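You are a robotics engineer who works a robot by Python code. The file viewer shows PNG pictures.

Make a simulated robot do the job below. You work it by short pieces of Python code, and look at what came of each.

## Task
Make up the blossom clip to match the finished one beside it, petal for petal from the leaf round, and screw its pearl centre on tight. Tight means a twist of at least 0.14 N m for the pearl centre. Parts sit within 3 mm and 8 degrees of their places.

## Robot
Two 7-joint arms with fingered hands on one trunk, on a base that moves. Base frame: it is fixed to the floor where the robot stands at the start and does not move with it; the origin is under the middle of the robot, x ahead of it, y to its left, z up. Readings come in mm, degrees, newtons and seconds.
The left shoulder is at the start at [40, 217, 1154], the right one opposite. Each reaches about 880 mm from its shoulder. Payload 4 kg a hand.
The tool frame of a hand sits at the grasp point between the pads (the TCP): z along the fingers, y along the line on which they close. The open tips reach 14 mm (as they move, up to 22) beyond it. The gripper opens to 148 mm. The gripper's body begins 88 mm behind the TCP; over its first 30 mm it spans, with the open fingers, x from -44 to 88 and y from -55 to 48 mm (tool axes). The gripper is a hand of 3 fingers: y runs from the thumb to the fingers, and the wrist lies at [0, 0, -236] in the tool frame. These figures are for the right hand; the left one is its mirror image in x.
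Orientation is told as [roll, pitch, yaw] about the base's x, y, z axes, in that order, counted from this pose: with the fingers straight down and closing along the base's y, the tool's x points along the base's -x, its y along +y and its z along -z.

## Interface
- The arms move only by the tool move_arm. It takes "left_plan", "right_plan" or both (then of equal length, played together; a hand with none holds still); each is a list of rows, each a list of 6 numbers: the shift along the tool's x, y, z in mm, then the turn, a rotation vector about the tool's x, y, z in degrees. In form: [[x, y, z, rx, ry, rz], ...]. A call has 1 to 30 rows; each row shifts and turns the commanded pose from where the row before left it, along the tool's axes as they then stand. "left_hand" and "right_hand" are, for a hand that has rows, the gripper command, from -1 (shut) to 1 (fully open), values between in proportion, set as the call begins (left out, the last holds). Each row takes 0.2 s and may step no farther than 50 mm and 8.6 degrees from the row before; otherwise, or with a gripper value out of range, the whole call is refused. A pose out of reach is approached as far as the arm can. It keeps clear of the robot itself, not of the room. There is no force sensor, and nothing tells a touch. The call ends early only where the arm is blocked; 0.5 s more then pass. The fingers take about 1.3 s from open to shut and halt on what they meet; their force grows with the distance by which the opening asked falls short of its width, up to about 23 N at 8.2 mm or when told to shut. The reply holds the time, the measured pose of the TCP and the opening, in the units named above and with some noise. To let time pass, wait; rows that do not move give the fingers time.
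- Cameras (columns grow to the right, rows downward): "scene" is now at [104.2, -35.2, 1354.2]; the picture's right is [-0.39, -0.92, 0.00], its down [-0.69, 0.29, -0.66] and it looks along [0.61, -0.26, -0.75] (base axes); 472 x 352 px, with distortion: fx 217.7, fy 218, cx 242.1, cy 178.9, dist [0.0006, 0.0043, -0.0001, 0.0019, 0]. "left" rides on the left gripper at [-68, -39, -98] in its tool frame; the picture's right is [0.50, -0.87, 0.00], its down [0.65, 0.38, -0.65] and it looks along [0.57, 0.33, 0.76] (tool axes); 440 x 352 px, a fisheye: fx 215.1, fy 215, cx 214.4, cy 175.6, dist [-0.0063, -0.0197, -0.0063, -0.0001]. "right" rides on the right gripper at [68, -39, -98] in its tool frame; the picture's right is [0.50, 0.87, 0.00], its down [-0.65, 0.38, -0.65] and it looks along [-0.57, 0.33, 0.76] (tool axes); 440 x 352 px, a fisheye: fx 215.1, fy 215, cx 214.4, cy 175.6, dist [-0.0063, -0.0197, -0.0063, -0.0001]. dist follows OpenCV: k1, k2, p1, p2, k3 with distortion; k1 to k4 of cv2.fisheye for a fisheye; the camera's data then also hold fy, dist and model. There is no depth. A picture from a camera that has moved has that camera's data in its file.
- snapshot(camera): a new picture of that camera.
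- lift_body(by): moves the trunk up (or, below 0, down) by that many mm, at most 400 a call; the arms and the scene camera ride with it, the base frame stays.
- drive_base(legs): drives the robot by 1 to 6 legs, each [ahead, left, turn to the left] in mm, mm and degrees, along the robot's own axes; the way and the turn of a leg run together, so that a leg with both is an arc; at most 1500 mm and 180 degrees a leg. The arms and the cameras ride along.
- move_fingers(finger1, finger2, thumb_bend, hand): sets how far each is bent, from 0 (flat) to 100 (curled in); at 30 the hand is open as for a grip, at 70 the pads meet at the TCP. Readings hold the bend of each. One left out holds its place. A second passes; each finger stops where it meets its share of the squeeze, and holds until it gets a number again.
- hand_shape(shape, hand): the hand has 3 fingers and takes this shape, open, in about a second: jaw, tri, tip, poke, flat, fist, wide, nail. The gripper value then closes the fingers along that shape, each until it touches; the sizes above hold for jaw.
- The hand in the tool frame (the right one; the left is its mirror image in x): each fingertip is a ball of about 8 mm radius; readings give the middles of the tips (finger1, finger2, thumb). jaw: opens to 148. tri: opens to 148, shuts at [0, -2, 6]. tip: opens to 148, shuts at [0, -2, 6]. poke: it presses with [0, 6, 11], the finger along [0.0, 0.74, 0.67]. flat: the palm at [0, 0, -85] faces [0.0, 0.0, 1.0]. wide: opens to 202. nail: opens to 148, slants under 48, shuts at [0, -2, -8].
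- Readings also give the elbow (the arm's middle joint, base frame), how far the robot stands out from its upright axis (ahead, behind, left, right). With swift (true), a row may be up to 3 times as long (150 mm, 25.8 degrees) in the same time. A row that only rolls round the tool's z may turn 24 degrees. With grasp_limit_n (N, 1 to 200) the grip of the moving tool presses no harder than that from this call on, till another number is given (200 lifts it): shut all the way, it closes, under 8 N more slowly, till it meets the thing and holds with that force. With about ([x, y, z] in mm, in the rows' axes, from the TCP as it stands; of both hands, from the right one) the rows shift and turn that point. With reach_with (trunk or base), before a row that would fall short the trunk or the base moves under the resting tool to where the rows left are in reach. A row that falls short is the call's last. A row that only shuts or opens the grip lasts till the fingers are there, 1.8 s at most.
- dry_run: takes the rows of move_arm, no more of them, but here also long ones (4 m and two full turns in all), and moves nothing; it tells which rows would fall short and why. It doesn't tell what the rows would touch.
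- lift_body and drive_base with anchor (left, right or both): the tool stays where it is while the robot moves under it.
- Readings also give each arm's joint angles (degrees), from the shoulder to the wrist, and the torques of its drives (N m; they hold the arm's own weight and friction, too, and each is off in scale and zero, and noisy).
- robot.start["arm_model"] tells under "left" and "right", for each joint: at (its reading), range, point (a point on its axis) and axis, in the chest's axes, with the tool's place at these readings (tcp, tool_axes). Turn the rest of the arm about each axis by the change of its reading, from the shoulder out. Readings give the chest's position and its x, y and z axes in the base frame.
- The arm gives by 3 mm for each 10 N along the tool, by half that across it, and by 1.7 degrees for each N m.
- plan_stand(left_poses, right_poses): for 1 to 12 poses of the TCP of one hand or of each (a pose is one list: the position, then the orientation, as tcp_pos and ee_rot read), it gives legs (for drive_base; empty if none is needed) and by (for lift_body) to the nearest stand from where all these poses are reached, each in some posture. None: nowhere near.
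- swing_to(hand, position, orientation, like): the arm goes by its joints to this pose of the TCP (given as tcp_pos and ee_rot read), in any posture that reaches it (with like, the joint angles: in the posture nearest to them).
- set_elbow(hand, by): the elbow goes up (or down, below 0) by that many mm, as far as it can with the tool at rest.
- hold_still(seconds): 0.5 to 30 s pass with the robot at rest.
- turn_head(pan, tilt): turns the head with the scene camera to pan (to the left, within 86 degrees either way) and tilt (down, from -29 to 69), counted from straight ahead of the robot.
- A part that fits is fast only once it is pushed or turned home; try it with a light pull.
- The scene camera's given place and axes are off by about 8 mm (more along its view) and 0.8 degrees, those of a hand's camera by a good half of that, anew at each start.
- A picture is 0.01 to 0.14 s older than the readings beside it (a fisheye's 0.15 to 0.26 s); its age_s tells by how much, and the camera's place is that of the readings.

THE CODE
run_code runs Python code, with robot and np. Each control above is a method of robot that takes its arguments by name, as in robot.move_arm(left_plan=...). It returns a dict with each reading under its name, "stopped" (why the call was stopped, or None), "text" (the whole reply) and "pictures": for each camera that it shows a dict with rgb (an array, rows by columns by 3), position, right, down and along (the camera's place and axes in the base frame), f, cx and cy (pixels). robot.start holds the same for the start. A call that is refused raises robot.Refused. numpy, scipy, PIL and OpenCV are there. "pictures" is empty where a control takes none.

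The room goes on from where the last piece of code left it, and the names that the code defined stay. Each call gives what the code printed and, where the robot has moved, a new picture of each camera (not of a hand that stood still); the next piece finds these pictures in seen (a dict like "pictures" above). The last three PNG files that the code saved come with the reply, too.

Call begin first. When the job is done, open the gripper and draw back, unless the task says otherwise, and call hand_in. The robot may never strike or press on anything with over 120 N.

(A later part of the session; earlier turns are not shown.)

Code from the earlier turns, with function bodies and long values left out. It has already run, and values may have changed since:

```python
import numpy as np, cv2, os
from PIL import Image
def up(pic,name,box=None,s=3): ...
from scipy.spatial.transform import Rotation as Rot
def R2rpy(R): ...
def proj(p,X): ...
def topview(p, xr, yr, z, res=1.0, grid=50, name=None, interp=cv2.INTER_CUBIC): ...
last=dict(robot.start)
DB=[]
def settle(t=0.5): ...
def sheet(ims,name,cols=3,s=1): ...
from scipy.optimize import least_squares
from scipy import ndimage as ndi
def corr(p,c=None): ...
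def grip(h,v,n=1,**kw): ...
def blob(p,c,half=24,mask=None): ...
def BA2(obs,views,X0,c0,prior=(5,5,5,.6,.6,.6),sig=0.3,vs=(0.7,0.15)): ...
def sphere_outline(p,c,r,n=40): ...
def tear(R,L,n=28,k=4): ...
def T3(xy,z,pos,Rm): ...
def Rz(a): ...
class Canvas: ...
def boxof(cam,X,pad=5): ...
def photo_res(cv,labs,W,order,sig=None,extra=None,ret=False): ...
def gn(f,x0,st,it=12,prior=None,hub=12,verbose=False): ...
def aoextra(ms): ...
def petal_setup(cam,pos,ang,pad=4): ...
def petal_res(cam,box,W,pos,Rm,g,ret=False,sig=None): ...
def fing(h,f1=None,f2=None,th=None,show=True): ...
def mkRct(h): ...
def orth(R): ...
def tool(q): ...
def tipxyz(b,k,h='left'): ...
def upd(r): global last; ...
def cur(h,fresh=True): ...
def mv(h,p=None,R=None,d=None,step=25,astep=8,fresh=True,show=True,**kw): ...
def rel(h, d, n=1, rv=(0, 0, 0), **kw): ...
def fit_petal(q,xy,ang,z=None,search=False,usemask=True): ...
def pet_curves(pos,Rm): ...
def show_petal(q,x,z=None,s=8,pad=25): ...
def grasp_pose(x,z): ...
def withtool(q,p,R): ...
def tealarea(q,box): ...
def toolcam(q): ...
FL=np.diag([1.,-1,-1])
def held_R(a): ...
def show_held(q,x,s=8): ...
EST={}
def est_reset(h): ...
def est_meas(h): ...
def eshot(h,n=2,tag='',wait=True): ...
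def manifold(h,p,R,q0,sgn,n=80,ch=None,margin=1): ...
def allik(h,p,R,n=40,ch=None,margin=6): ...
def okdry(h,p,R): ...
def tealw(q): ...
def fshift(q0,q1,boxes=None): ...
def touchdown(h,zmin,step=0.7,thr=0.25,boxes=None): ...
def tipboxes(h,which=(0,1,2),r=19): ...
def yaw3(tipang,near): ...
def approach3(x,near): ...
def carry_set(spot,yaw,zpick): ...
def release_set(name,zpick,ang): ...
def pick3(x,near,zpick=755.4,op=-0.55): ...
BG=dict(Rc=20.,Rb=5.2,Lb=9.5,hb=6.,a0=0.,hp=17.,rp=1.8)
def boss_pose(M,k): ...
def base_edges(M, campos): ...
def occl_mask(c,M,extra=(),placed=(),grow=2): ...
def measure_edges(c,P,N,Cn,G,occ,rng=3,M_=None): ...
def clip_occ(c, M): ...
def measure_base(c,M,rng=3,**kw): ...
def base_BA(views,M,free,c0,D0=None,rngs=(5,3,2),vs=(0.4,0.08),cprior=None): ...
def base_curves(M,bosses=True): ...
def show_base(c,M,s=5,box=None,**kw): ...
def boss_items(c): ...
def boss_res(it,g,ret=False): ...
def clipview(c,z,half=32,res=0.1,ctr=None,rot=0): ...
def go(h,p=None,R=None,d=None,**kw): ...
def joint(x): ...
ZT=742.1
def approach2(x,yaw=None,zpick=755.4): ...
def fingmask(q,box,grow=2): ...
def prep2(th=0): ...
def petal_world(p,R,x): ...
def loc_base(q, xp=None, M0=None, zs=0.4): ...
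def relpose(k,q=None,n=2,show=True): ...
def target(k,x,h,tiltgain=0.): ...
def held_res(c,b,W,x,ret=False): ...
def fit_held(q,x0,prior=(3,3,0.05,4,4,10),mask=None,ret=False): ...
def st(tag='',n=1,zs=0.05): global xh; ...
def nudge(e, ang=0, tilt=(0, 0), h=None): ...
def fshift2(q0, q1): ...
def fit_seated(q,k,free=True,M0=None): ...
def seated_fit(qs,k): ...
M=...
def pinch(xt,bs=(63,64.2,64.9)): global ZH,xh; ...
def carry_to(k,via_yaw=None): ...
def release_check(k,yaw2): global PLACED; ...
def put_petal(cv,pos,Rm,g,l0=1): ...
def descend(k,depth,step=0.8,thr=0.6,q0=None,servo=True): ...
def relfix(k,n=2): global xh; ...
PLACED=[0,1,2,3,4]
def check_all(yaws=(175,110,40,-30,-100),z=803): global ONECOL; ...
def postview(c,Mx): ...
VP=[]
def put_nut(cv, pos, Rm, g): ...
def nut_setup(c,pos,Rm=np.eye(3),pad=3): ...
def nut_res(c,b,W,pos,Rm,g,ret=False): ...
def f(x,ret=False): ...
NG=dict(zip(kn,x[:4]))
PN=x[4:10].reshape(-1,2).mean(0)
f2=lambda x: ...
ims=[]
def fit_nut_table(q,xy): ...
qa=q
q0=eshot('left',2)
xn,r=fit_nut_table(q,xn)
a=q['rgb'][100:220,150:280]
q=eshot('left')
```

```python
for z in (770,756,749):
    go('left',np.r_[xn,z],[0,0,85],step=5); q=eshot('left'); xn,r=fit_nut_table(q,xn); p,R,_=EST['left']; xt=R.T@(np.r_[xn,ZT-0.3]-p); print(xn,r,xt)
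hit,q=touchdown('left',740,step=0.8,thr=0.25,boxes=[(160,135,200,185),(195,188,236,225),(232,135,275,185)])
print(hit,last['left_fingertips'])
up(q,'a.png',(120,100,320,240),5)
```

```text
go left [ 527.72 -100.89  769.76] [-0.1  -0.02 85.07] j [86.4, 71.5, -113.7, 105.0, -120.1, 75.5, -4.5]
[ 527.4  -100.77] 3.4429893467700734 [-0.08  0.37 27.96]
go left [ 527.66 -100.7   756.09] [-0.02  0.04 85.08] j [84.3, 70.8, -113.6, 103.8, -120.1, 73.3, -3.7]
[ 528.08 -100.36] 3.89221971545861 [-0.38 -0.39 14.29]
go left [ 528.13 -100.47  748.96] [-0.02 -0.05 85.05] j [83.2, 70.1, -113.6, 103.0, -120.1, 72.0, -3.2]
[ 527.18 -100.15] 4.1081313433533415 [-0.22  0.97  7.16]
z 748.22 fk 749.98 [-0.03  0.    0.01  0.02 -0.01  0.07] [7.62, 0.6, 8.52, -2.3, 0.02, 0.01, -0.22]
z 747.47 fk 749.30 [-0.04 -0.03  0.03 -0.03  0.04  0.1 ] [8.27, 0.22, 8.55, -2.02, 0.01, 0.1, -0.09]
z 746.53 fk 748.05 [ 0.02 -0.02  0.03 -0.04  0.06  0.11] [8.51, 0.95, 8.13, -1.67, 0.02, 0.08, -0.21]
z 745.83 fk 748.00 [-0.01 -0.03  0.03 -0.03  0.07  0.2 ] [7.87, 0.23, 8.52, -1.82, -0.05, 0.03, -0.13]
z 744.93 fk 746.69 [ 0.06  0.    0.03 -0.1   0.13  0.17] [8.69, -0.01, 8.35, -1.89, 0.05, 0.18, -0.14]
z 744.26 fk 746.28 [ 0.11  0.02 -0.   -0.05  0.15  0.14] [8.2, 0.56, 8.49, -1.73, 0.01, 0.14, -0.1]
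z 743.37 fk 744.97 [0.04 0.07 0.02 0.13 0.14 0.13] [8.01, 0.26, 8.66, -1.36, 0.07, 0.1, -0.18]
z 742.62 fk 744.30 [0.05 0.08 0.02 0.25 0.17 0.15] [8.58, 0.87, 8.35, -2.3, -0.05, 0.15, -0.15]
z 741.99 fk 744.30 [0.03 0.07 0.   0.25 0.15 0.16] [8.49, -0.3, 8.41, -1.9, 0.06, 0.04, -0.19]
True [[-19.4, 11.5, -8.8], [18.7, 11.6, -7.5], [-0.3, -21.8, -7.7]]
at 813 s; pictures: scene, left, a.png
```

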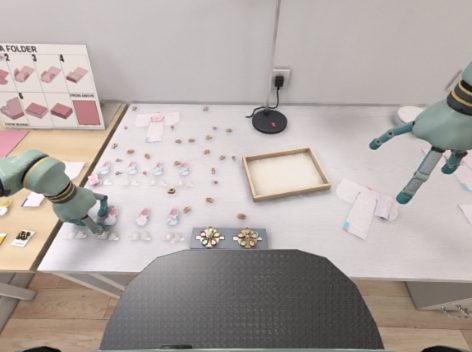

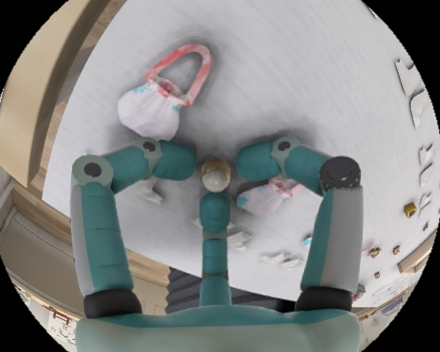

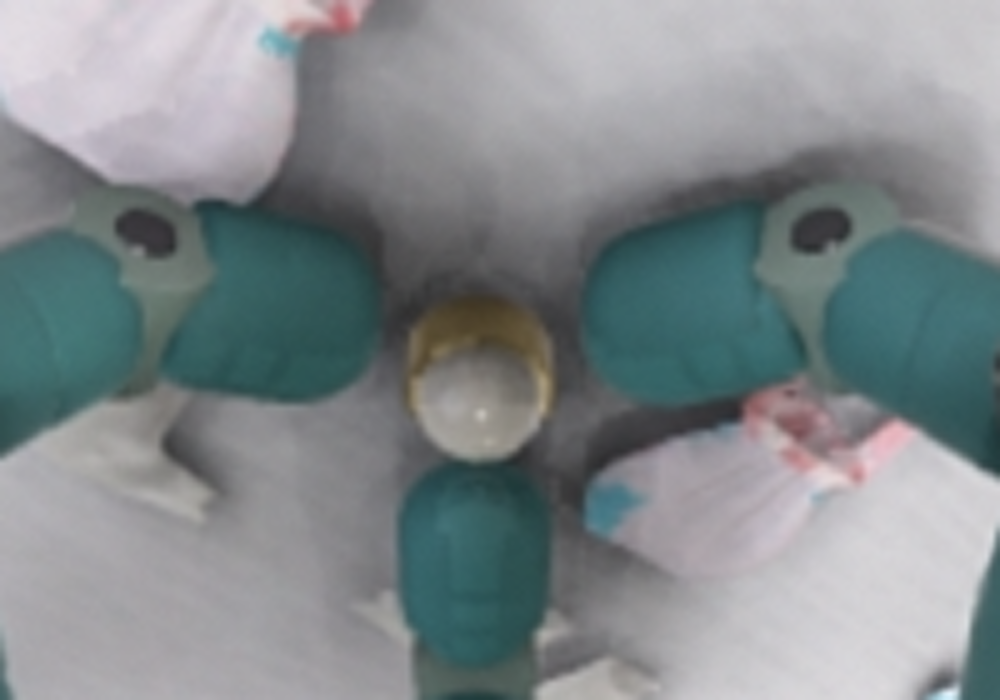

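```python
hit,q=touchdown('left',740.2,step=0.6,thr=0.25,boxes=[(160,135,200,185),(195,195,236,225),(232,135,275,185)])
print(hit,last['left_fingertips'])
go('left',d=[0,0,0.4]); qa=eshot('left',2); xn,r=fit_nut_table(qa,xn); p,R,_=EST['left']; xt=R.T@(np.r_[xn,ZT-0.3]-p); print(xn,r,xt)
grip('left',-1,grasp_limit_n=5); settle(1.0); print(last['left_gripper_width'],last['left_fingertips'])
q0=eshot('left',2)
go('left',d=[0,0,8],step=8); q=eshot('left',3); print(last['left_gripper_width'],last['left_fingertips'])
sheet([i['rgb'][120:220,160:270] for i in (qa,q0,q)],'a.png',3,5.5)
```

```text
z 741.34 fk 742.99 [ 0.08  0.09 -0.    0.26  0.06  0.08] [8.57, 0.85, 8.26, -2.3, -0.06, 0.08, -0.14]
True [[-19.4, 11.5, -8.8], [18.7, 11.6, -7.5], [-0.3, -21.8, -7.7]]
go left [ 527.9  -100.23  741.6 ] [-0.03 -0.02 85.07] j [82.0, 69.8, -113.5, 102.2, -120.0, 70.8, -3.0]
[ 527.35 -101.19] 4.203943684456 [ 1.    0.47 -0.2 ]
14.2 [[-12.3, 6.0, -7.9], [13.7, 6.7, -7.9], [-0.1, -16.2, -9.2]]
go left [ 527.72 -100.21  749.46] [-0.11 -0.09 85.07] j [83.1, 70.4, -113.3, 103.1, -120.2, 72.2, -3.3]
14.2 [[-12.3, 6.0, -7.9], [13.7, 6.7, -7.9], [-0.1, -16.2, -9.2]]
at 820 s; pictures: scene, left, a.png
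```

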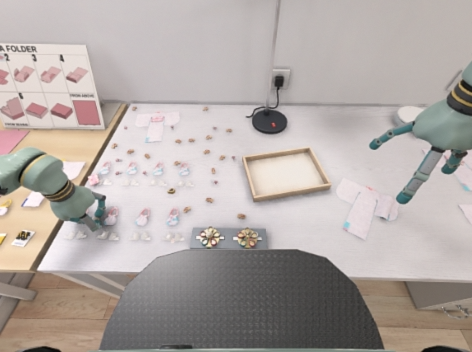

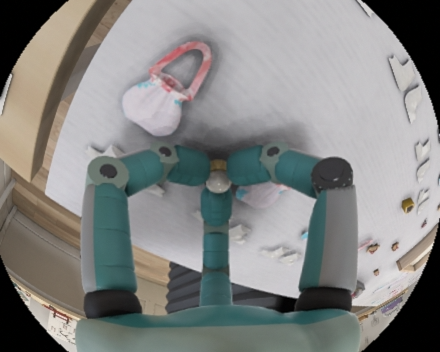

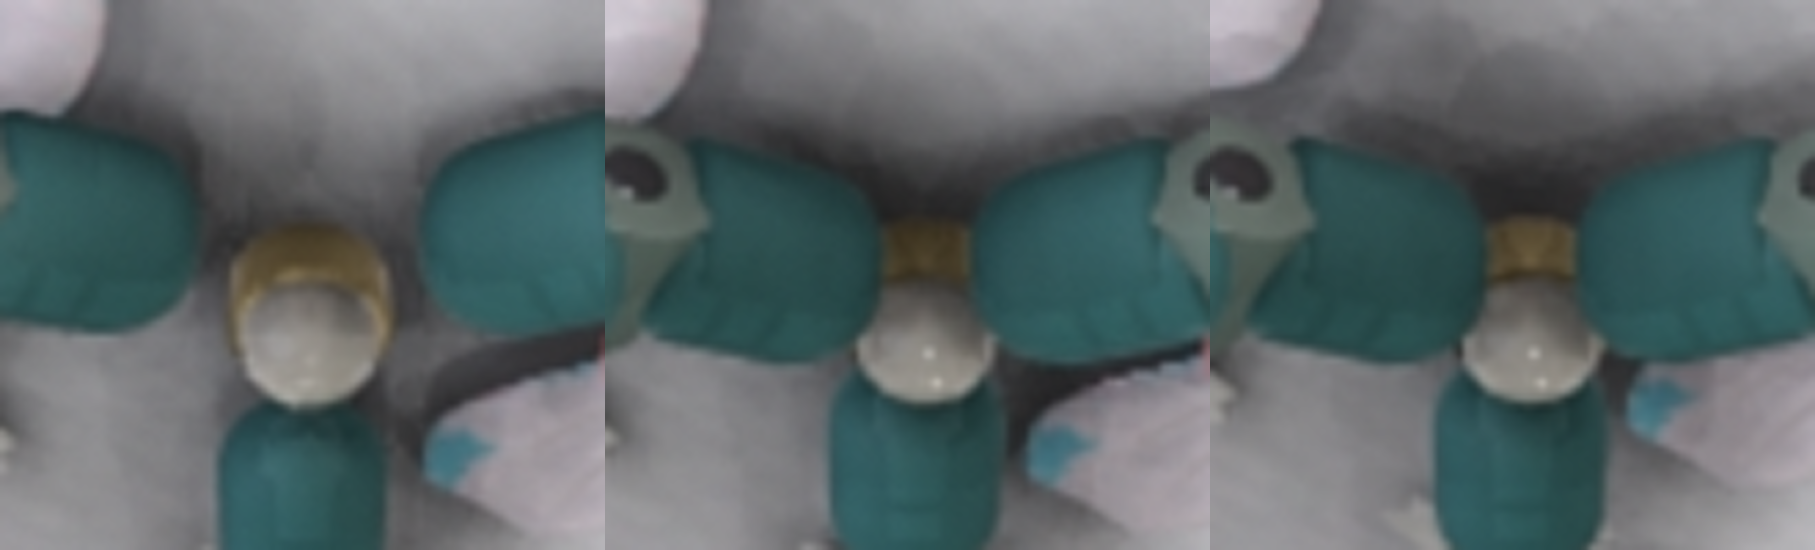

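```python
go('left',d=[0,0,24],step=8); go('left',d=[0,0,50]); q=eshot('left',3)
def nmask(q,grow=1):
    im=q['rgb'].astype(float); return ndi.binary_dilation(ndi.binary_opening((im[...,1]>im[...,0]*1.15+2)&(im[...,1]>im[...,2]*0.85)),iterations=grow)
def nutR(a): return Rot.from_euler('xy',a,degrees=True).as_matrix()@FL
def fit_nut_held(q,x0,prior=(3,3,0.05,5,5),ret=False):
    c=toolcam(q); x=np.array(x0,float); m=nmask(q)
    for k in range(2):
        b,W=nut_setup(c,x[:3],nutR(x[3:]),pad=2); W=W&~m[b[1]:b[3],b[0]:b[2]]
        x,r,sd=gn(lambda x:nut_res(c,b,W,x[:3],nutR(x[3:]),NG),x,[.2,.2,.3,2,2],prior=(np.array(x0,float),prior),hub=8)
    return (x,r,sd) if not ret else nut_res(c,b,W,x[:3],nutR(x[3:]),NG,True)
ims=[]
for qq in (qa,q0,DB[-2],q):
    xx=fit_nut_held(qq,[0.5,0,-0.2,0,0]); print(xx); ims.append(fit_nut_held(qq,xx[0],ret=True))
sheet(ims,'a.png',4,8); print(last['left_fingertips'],last['left_gripper_width'])
```

```text
go left [ 527.81 -100.36  773.48] [-0.1  -0.11 85.13] j [86.1, 71.7, -112.6, 105.2, -120.3, 76.5, -5.0]
go left [ 528.11 -100.28  823.78] [-0.17 -0.02 85.08] j [94.2, 73.9, -113.3, 108.5, -119.7, 84.3, -8.3]
(array([ 0.78,  0.15, -0.21,  2.18, -1.43]), np.float64(4.0042286930407585), array([0.1 , 0.08, 0.04, 0.57, 0.61]))
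(array([ 0.5,  0. , -0.2,  0. ,  0. ]), np.float64(4.269509652961652), array([0.27, 0.17, 0.04, 1.05, 1.66]))
(array([-0.21, -0.49, -0.17,  1.59, -4.18]), np.float64(4.716898721465742), array([0.23, 0.14, 0.05, 0.89, 1.34]))
(array([ 0.29, -0.78, -0.2 , -1.85, -1.51]), np.float64(5.652603687716664), array([0.15, 0.11, 0.06, 0.75, 1.03]))
[[-12.3, 6.0, -7.9], [12.4, 5.9, -8.9], [-0.1, -16.2, -9.2]] 14.4
at 822 s; pictures: scene, left, a.png
```

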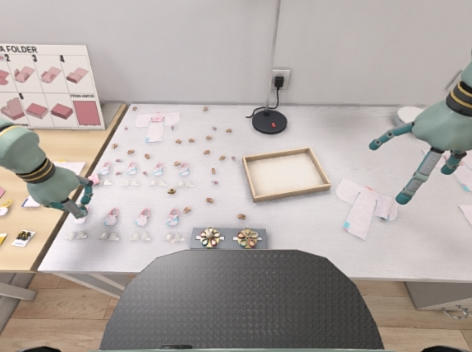

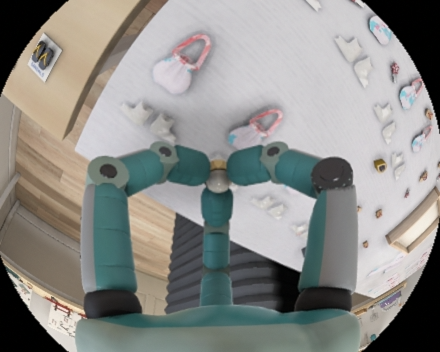

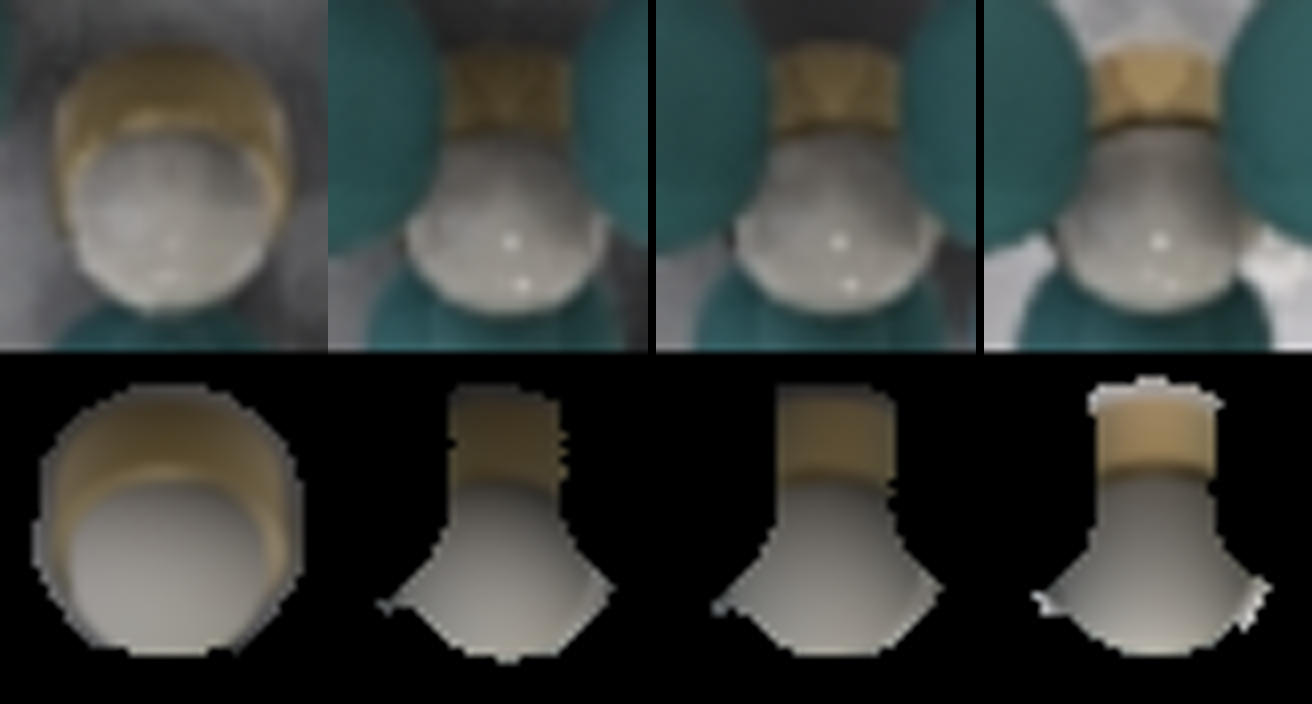

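```python
def nmask(q,grow=1):
    im=q['rgb'].astype(float); m=ndi.binary_opening((im[...,1]>im[...,0]*1.15+2)&(im[...,1]>im[...,2]*0.85))
    m[189:,198:236]=False
    return ndi.binary_dilation(m,iterations=grow)
XN=fit_nut_held(q,[0.3,-0.6,-0.2,0,0]); print(XN, fit_nut_held(DB[-2],[0.3,-0.6,-0.2,0,0]), fit_nut_held(q0,[0.3,-0.6,-0.2,0,0]))
XN=XN[0]
go('left',[560,-330,850],[0,0,130]); go('left',[M['cx'],M['cy'],830],[0,0,180]); go('left',[M['cx'],M['cy'],800],[0,0,180],step=10)
def relnut(n=3,show=True):
    q=eshot('left',n); xx=fit_nut_held(q,XN+[.05,.05,0,0,0]); p,R=tool(q)
    d,sd,cnt,r,rp=loc_base(q); e=p+d[:3]+R@XN[:3]-[M['cx'],M['cy'],M['zd']+BG['hp']]
    print('z %.1f'%p[2],'nut',xx[0],'| d',d,cnt,'res %.2f pad %.2f'%(r,rp),'| err',e,last['left_gripper_width'])
    c=corr(q); c['position']=c['position']+d[:3]
    return e,show_base(c,dict(M,th=M['th']+d[3]),4,(110,70,320,240),placed=PLACED)
e,a=relnut()
go('left',d=[-e[0],-e[1],-14],step=5); e,b=relnut()
sheet([a,b],'a.png',2)
```

```text
(array([ 0.01, -0.94, -0.19, -1.9 , -3.32]), np.float64(6.231376554045522), array([0.14, 0.13, 0.06, 0.88, 0.92])) (array([ -1.6 ,  -0.41,  -0.18,  -2.38, -12.93]), np.float64(4.441857169031857), array([0.17, 0.11, 0.04, 0.83, 1.39])) (array([ -1.26,  -1.83,  -0.19,   7.29, -10.45]), np.float64(4.056799512951913), array([0.15, 0.19, 0.04, 1.38, 1.02]))
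go left [ 560.69 -329.96  849.97] [  0.08   0.02 129.99] j [87.7, 48.5, -100.4, 128.9, -128.7, 97.8, 77.1]
go left [ 580.68 -553.18  828.46] [ -0.23  -0.04 179.93] j [75.4, 11.0, -90.9, 118.4, -142.7, 115.0, 144.5]
go left [ 580.21 -552.62  799.83] [  -0.13   -0.21 -179.93] j [72.4, 11.4, -93.0, 116.6, -145.2, 112.6, 144.4]
z 799.8 nut [ -1.75  -0.06  -0.2  -14.41 -12.33] | d [-0.85 -0.04 -0.09  0.01] [20 16 12 13] res 0.14 pad 0.10 | err [-1.22  1.   23.67] 14.3
go left [ 581.17 -553.31  785.64] [  -0.15   -0.27 -179.98] j [70.9, 11.3, -94.0, 115.4, -146.3, 111.3, 144.2]
z 785.6 nut [ -2.31  -3.    -0.18  -2.7  -12.02] | d [-0.52 -0.29 -0.37 -0.28] [19 16 12 15] res 0.18 pad 0.13 | err [0.07 0.05 9.19] 14.3
at 831 s; pictures: scene, left, a.png
```

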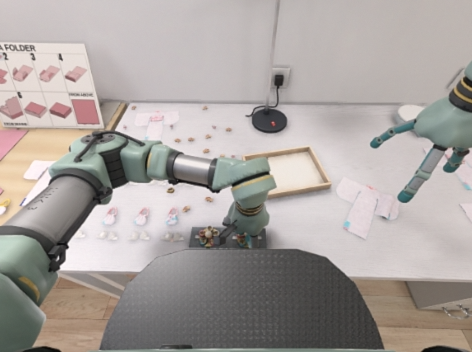

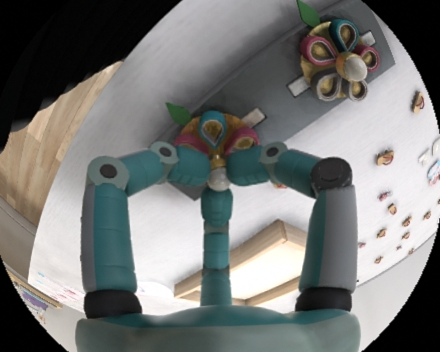

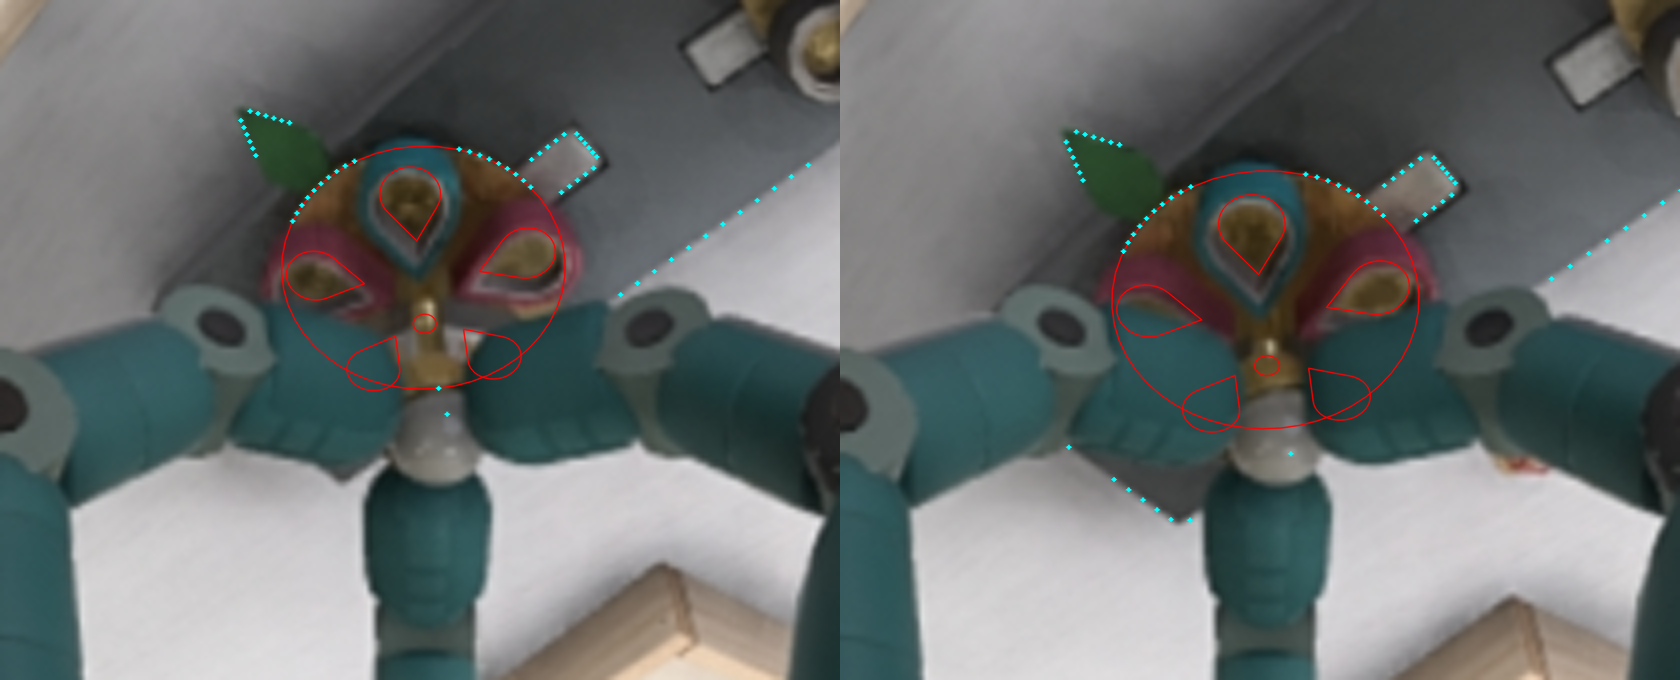

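```python
def edge_fit(c,curve,x0,ch,ctr_fn,rng=2.5,free=None):
    x=np.array(x0,float); im=c['rgb'].astype(np.float32)@np.array(ch,np.float32)
    for it in range(3):
        uv=proj(c,curve(x)); t=np.gradient(uv,axis=0); t/=np.linalg.norm(t,axis=1)[:,None]; n=np.c_[-t[:,1],t[:,0]]; n*=np.sign(((uv-proj(c,ctr_fn(x)))*n).sum(1))[:,None]
        s=np.arange(-rng-1,rng+1.01,0.1); g=(uv[:,None]+s[None,:,None]*n[:,None]).astype(np.float32)
        pr=cv2.remap(im,g[...,0],g[...,1],cv2.INTER_CUBIC); d=-ndi.gaussian_filter1d(pr,4,axis=1,order=1)*10
        k=np.argmax(d[:,10:-10],1)+10; m=uv+s[k][:,None]*n; ok=d[np.arange(len(k)),k]>4
        r=least_squares(lambda x:np.r_[((proj(c,curve(x))-m)*n).sum(1)[ok]/0.3,(x-x0)/3],x,loss='soft_l1'); x=r.x
    return x,np.median(np.abs(r.fun[:-len(x)]))*0.3,ok.sum()
def pearl_in_hand(q,z=-0.2):
    c=toolcam(q); zc=z-NG['hc']
    so=sphere_outline(c,np.array([0,0,zc]),NG['Rp'],80); uv=proj(c,so); uc=proj(c,np.array([0,0,zc])); a=np.degrees(np.arctan2(uv[:,0]-uc[0],uv[:,1]-uc[1])); o=np.argsort(a); o=o[np.abs(a[o])<52]
    return edge_fit(c,lambda x:sphere_outline(c,np.r_[x,zc],NG['Rp'],80)[o],[0.3,-0.3],[1,0,0],lambda x:np.r_[x,zc])
def collar_in_hand(q,z=-0.2,half=28):
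    c=toolcam(q); t=np.radians(210+np.linspace(-half,half,20)); u=np.array([np.cos(np.radians(210)),np.sin(np.radians(210))])
    return edge_fit(c,lambda x:np.c_[x[0]*u+NG['Rn']*np.c_[np.cos(t),np.sin(t)],np.full(20,z)],[0.],[1,0,-1],lambda x:np.r_[0,0,z-4.])
for nm_,qq in [('table',qa),('closed',q0),('lift8',DB[q['id']-1]),('high',q),('z800',DB[-2]),('z786',DB[-1])]:
    print(nm_,pearl_in_hand(qq),collar_in_hand(qq))
sheet([qq['rgb'][150:205,195:240] for qq in (qa,q0,q,DB[-1])],'a.png',4,10)
```

```text
table (array([0.73, 0.23]), np.float64(0.20047663070801475), np.int64(23)) (array([-0.85]), np.float64(0.2999039458250883), np.int64(20))
closed (array([ 1.02, -1.09]), np.float64(0.19500404877539732), np.int64(23)) (array([-0.3]), np.float64(0.3954303066470818), np.int64(19))
lift8 (array([ 0.99, -1.12]), np.float64(0.11139471832894046), np.int64(23)) (array([-0.23]), np.float64(0.5497740240608641), np.int64(20))
high (array([ 0.77, -1.27]), np.float64(0.11717671597015865), np.int64(23)) (array([-0.18]), np.float64(0.3757782691110639), np.int64(20))
z800 (array([-0.24, -2.43]), np.float64(0.19799312325380927), np.int64(21)) (array([0.5]), np.float64(0.4140410382058474), np.int64(18))
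z786 (array([-0.25, -2.48]), np.float64(0.21285506540469262), np.int64(21)) (array([0.36]), np.float64(0.4002076783533897), np.int64(20))
at 831 s; pictures: a.png
```

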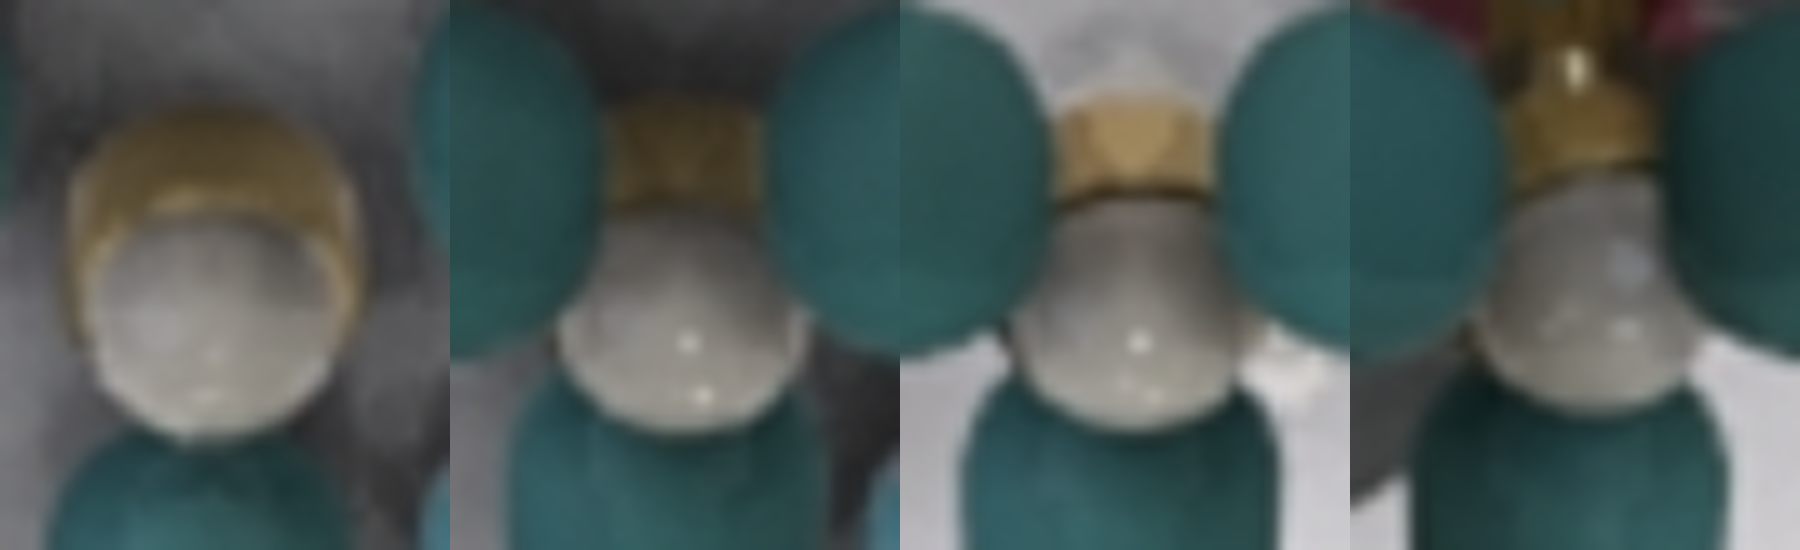

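```python
go('left',d=[0,0,14],step=7); go('left',[625,-665,800],[0,0,170],step=14); go('left',[625,-665,748],[0,0,170],step=10)
q=eshot('left'); print(pearl_in_hand(q),collar_in_hand(q)); ims=[q]
for z in (745.5,744.3,743.3,742.4):
    go('left',[625,-665,z],show=False); q=eshot('left'); print(z,pearl_in_hand(q)[0],collar_in_hand(q)[0],last['left_gripper_width']); ims.append(q)
sheet([qq['rgb'][150:205,195:240] for qq in ims],'a.png',5,8)
```

```text
go left [ 581.33 -553.41  799.62] [  -0.17   -0.32 -179.89] j [72.3, 11.1, -93.0, 116.3, -145.2, 112.6, 144.3]
go left [ 625.23 -665.56  800.69] [ -0.03  -0.08 170.09] j [73.9, -6.9, -93.4, 94.6, -141.4, 109.3, 132.7]
go left [ 624.94 -665.36  748.07] [  0.13   0.24 169.84] j [68.5, -6.8, -96.7, 91.0, -144.7, 104.2, 132.5]
(array([-0.24, -2.54]), np.float64(0.17339115063529978), np.int64(23)) (array([0.84]), np.float64(0.4919090645281624), np.int64(20))
745.5 [-0.37 -2.68] [0.87] 14.2
744.3 [-0.37 -2.68] [0.8] 14.2
743.3 [-0.61 -2.27] [0.76] 14.4
742.4 [-0.12 -1.8 ] [0.35] 14.5
at 840 s; pictures: scene, left, a.png
```

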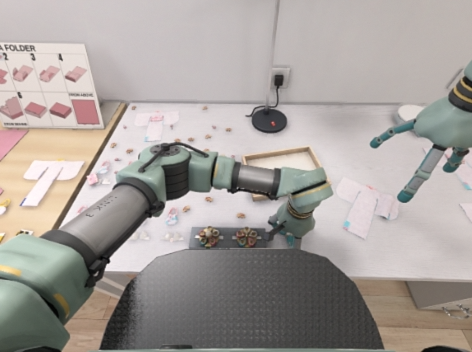

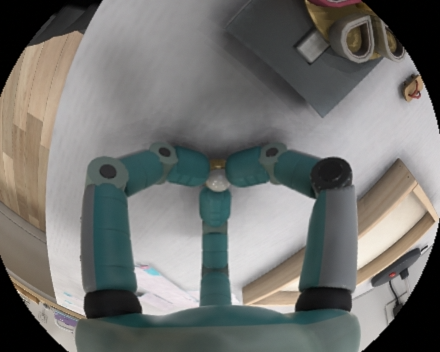

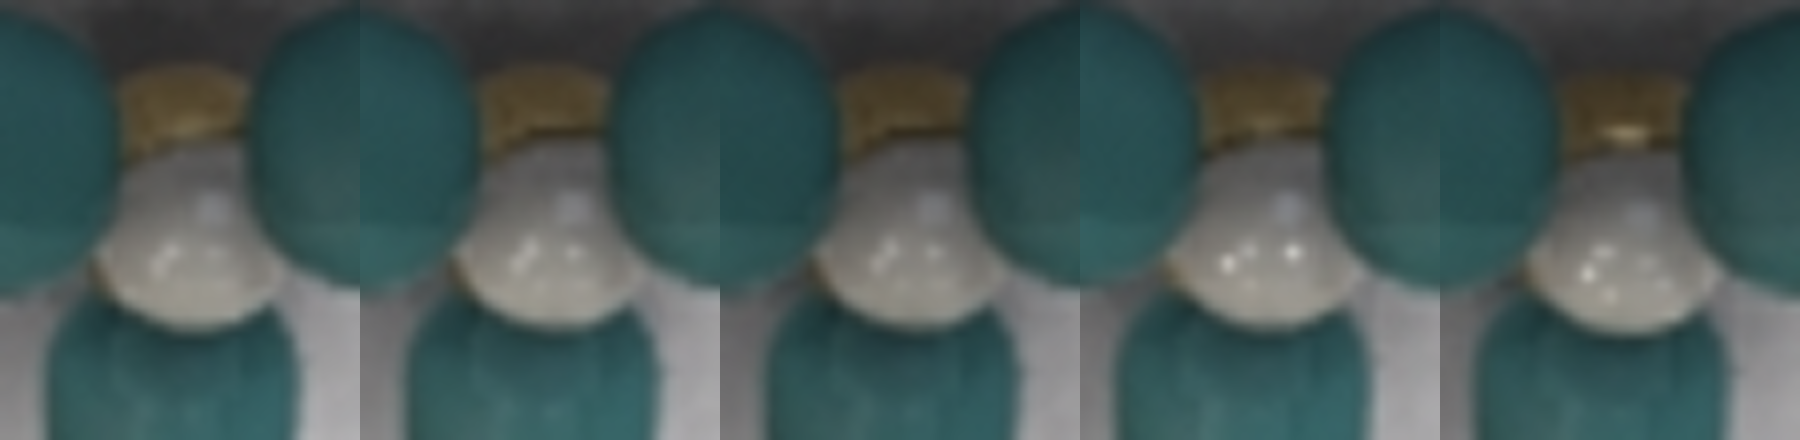

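```python
go('left',[625,-665,742.0],show=False); grip('left',-0.62); settle(0.5)
q=eshot('left'); xn,r=fit_nut_table(q,EST['left'][0][:2]); print(xn,r,pearl_in_hand(q)[0])
go('left',np.r_[xn,743.5]); 
hit,q=touchdown('left',739.8,step=0.6,thr=0.3,boxes=[(160,135,200,185),(195,198,236,228),(232,135,275,185)])
qa=eshot('left',2); xn,r=fit_nut_table(qa,xn); p,R,_=EST['left']; xt=R.T@(np.r_[xn,ZT-0.3]-p); print(hit,xn,r,xt,pearl_in_hand(qa,xt[2])[0],last['left_fingertips'])
up(qa,'a.png',(120,100,320,240),5)
```

```text
[ 625.88 -663.85] 3.894776597155412 [ 0.48 -1.31]
go left [ 625.89 -663.73  743.61] [  0.21   0.31 169.77] j [68.1, -6.6, -96.9, 90.5, -144.9, 103.7, 132.2]
z 742.73 fk 745.16 [-0.1  -0.05  0.01  0.    0.03 -0.  ] [11.67, -6.26, 9.0, 0.33, -0.03, 0.13, -0.21]
z 742.11 fk 745.16 [-0.11 -0.05 -0.03 -0.   -0.01  0.01] [11.86, -5.58, 9.0, 0.09, 0.02, 0.13, -0.22]
z 741.52 fk 744.43 [-0.1  -0.05 -0.01  0.06 -0.01  0.01] [11.33, -5.81, 9.29, 0.37, 0.11, 0.23, -0.21]
z 740.88 fk 743.88 [-0.11 -0.07 -0.02  0.03  0.02 -0.  ] [12.56, -5.69, 8.78, -0.18, 0.02, 0.15, -0.16]
z 740.41 fk 743.70 [-0.11 -0.05 -0.01  0.06 -0.02  0.  ] [12.49, -5.69, 8.52, 0.73, 0.06, 0.21, -0.23]
z 739.98 fk 743.15 [-0.12 -0.03 -0.02  0.1  -0.02  0.04] [12.45, -6.02, 9.18, 0.9, 0.08, 0.13, -0.22]
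z 739.40 fk 742.71 [-0.12 -0.01 -0.    0.07 -0.24  0.29] [12.03, -4.87, 8.67, 0.73, 0.16, 0.32, -0.19]
False [ 625.45 -663.51] 4.223564959469956 [-0.23 -0.37 -2.41] [-0.22 -0.32] [[-18.9, 10.7, -8.1], [19.1, 11.4, -8.1], [0.4, -21.4, -8.8]]
at 852 s; pictures: scene, left, a.png
```

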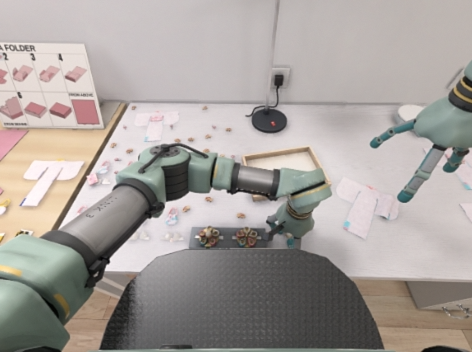

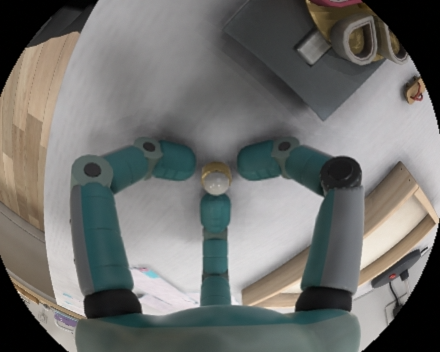

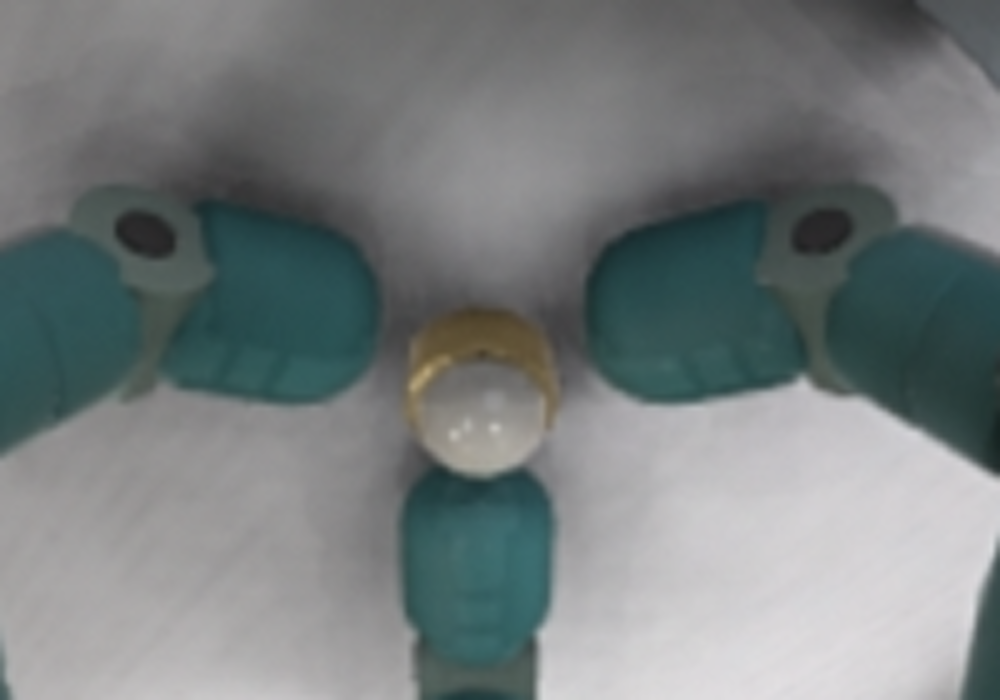

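```python
ZN=-2.3
grip('left',-1,grasp_limit_n=5); settle(1.0); print(last['left_gripper_width'],last['left_fingertips'])
def nstat(tag,n=2):
    q=eshot('left',n); a=pearl_in_hand(q,ZN)[0]; print(tag,'z %.1f'%EST['left'][0][2],a,collar_in_hand(q,ZN)[0],last['left_gripper_width'],last['left_fingertips']); return q
ims=[qa,nstat('closed')]
go('left',d=[0,0,8],step=8,show=False); ims.append(nstat('lift'))
settle(4); nstat('wait')
go('left',d=[0,0,50],step=10,show=False); ims.append(nstat('high',3))
go('left',R=[0,0,185],astep=4,show=False); settle(2); ims.append(nstat('turned'))
sheet([qq['rgb'][150:205,195:240] for qq in ims],'a.png',5,8)
```

```text
14.9 [[-12.3, 7.2, -8.4], [13.7, 7.2, -7.6], [-0.6, -14.5, -9.0]]
closed z 739.4 [ 0.1  -0.37] [0.01] 14.9 [[-12.3, 7.2, -8.4], [13.7, 7.2, -7.6], [-0.6, -14.5, -9.0]]
lift z 747.4 [ 0.34 -0.58] [0.15] 14.8 [[-12.2, 7.8, -9.4], [13.7, 7.2, -7.6], [-0.6, -14.5, -9.0]]
wait z 747.4 [ 0.36 -0.73] [0.18] 16.0 [[-12.3, 7.5, -9.1], [13.0, 7.4, -9.0], [-0.1, -15.3, -8.3]]
high z 796.7 [ 0.57 -0.7 ] [-0.18] 15.6 [[-13.2, 5.6, -8.0], [13.0, 7.4, -9.0], [-0.1, -15.3, -8.3]]
turned z 796.5 [ 0.53 -0.3 ] [-0.24] 15.6 [[-13.4, 6.9, -8.4], [12.9, 5.5, -8.8], [1.2, -15.2, -9.0]]
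at 866 s; pictures: scene, left, a.png
```

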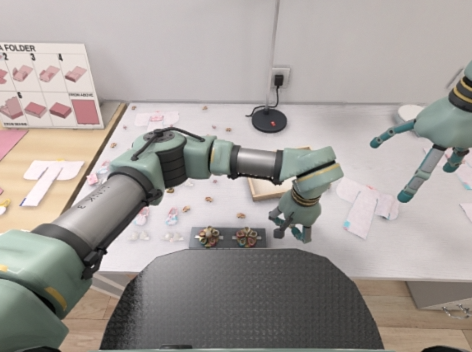

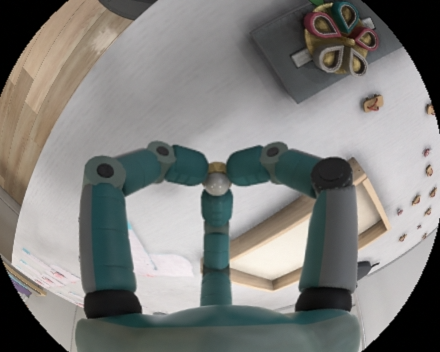

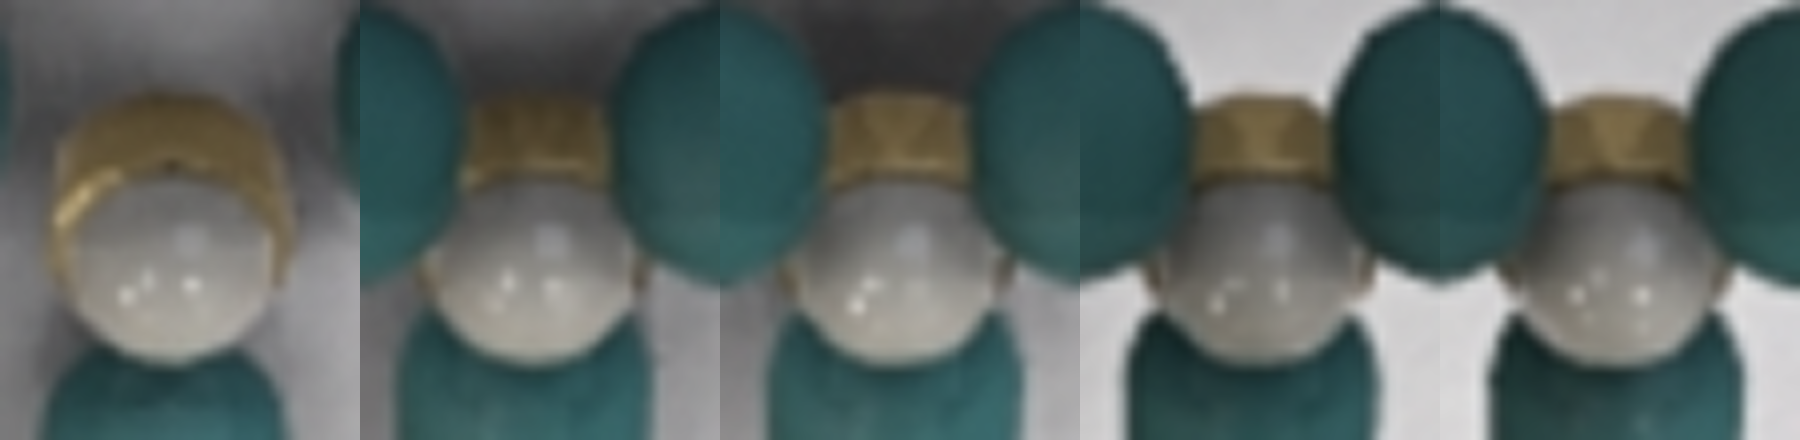

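```python
go('left',[M['cx'],M['cy'],798],[0,0,185],step=10)
_occl=occl_mask
def relnut(n=3):
    q=eshot('left',n); xx=pearl_in_hand(q,ZN)[0]; p,R=tool(q)
    d,sd,cnt,r,rp=loc_base(q); e=p+d[:3]+R@np.r_[xx-[0.15,0.1],ZN]-[M['cx'],M['cy'],M['zd']+BG['hp']]
    print('z %.1f yaw %.0f'%(p[2],R2rpy(R)[2]),'nut',xx,'| d',d,cnt,'res %.2f pad %.2f'%(r,rp),'| err',e,last['left_gripper_width'],'tq',last['left_joint torques'])
    c=corr(q); c['position']=c['position']+d[:3]
    return e,show_base(c,dict(M,th=M['th']+d[3]),4,(110,70,320,240),placed=PLACED)
e,a=relnut()
go('left',d=[-e[0]*0.8,-e[1]*0.8,8-e[2]],step=5,show=False); e,a=relnut()
go('left',d=[-e[0]*0.7,-e[1]*0.7,2.5-e[2]],step=3,show=False); e,b=relnut()
sheet([a,b],'a.png',2)
```

```text
go left [ 579.95 -553.15  797.81] [   0.1     0.05 -175.  ] j [71.6, 11.6, -92.6, 117.0, -146.4, 113.0, 149.0]
z 797.8 yaw -175 nut [ 0.12 -0.81] | d [-0.44  0.15  0.01 -0.06] [19 16 12  9] res 0.11 pad 0.25 | err [-1.19  0.62 23.86] 14.6 tq [11.86, -3.5, 9.02, -0.75, 0.03, 0.2, -0.15]
z 781.7 yaw -175 nut [ 0.62 -0.23] | d [-0.46  0.09 -0.7  -0.17] [19 16 12 17] res 0.25 pad 0.29 | err [ 0.63 -0.48  7.04] 15.1 tq [12.73, -3.25, 9.01, 0.52, 0.08, 0.15, -0.12]
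z 777.3 yaw -175 nut [ 0.59 -0.22] | d [-0.05  0.02 -0.61 -0.35] [19 16 12 16] res 0.20 pad 0.23 | err [ 0.39 -0.23  2.77] 15.1 tq [12.48, -2.67, 9.12, 0.5, 0.0, 0.19, -0.19]
at 873 s; pictures: scene, left, a.png
```

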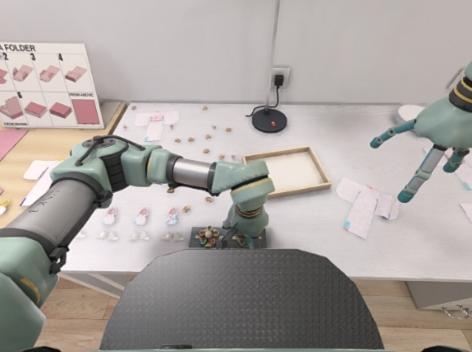

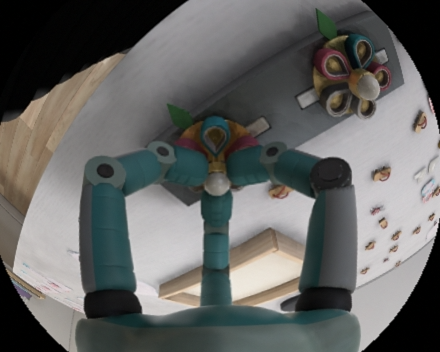

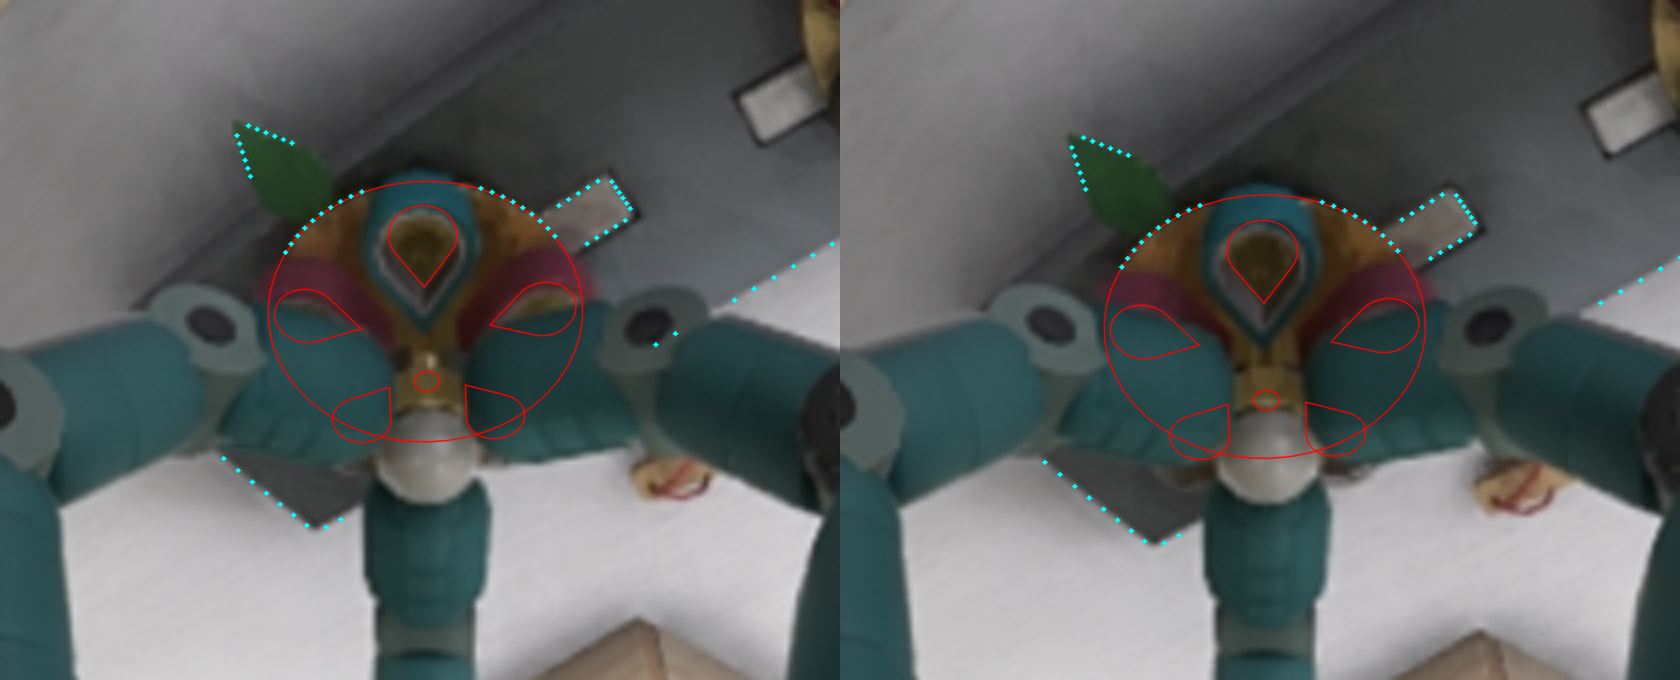

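```python
q0=DB[-1]; NB=[(165,150,205,185),(198,196,236,228),(228,150,268,185)]; x0=pearl_in_hand(q0,ZN)[0]
for it in range(10):
    g=0.6 if (e[2]>0 and np.hypot(*e[:2])>0.25) else 0
    go('left',d=[-e[0]*g,-e[1]*g,-0.7],show=False); e,b=relnut(2); s=fshift(q0,DB[-1],NB); xx=pearl_in_hand(DB[-1],ZN)[0]; print('     shift',s)
    if e[2]<-2.6 or (e[2]<0.5 and ((xx-x0)@[0.866,0.5]>0.55 or np.abs(s).max()>0.9)): break
Image.fromarray(b).save('a.png'); up(DB[-1],'b.png',(185,135,250,210),10)
```

```text
z 776.9 yaw -175 nut [ 0.61 -0.24] | d [ 0.08 -0.01 -0.41 -0.2 ] [19 16 12 16] res 0.23 pad 0.21 | err [ 0.3  -0.15  2.54] 15.1 tq [11.77, -1.92, 8.99, 0.37, 0.08, 0.16, -0.19]
     shift [ 0.02 -0.03  0.01 -0.05 -0.02 -0.02]
z 776.4 yaw -175 nut [0.82 0.53] | d [-0.06 -0.08 -0.39 -0.22] [19 16 12 16] res 0.22 pad 0.31 | err [ 0.37 -0.6   2.09] 15.3 tq [12.3, -2.91, 7.82, 0.46, -0.02, 0.13, -0.14]
     shift [-0.64 -0.68 -0.8   0.41 -0.55  1.61]
z 775.8 yaw -175 nut [0.4  0.05] | d [-0.11 -0.26 -0.84 -0.11] [18 16 12 17] res 0.24 pad 0.16 | err [-0.32  0.03  0.97] 15.0 tq [11.88, -2.88, 8.7, 0.05, -0.01, 0.14, -0.09]
     shift [-0.43 -0.76 -0.76 -0.11 -0.32  0.34]
z 775.2 yaw -175 nut [0.4  0.02] | d [-0.28 -0.18 -0.74 -0.11] [18 16 12 17] res 0.27 pad 0.29 | err [-0.31  0.14  0.51] 15.0 tq [11.67, -2.92, 8.36, -0.06, -0.02, 0.2, -0.14]
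     shift [-0.48 -0.76 -0.78 -0.12 -0.31  0.31]
z 774.3 yaw -175 nut [0.31 0.02] | d [ 0.13 -0.11 -1.19  0.07] [19 16 12 18] res 0.23 pad 0.43 | err [ 0.27  0.29 -0.89] 15.0 tq [11.51, -2.69, 8.86, 0.1, 0.05, 0.14, -0.13]
     shift [-0.51 -0.85 -0.78 -0.17 -0.36  0.35]
z 773.5 yaw -175 nut [0.31 0.03] | d [-0.06 -0.28 -0.57 -0.02] [18 16 12 18] res 0.25 pad 0.41 | err [ 0.16  0.26 -1.06] 15.0 tq [12.24, -2.69, 8.61, 0.13, -0.05, 0.23, -0.16]
     shift [-0.52 -0.79 -0.8  -0.17 -0.36  0.32]
z 772.7 yaw -175 nut [0.35 0.32] | d [-0.64 -0.46 -0.53 -0.36] [19 16 12 17] res 0.22 pad 0.63 | err [-0.25 -0.24 -1.77] 14.9 tq [12.24, -2.45, 8.45, 0.27, 0.08, 0.39, -0.19]
     shift [-0.61 -0.91 -0.84  0.   -0.52  0.43]
at 879 s; pictures: scene, left, a.png, b.png
```

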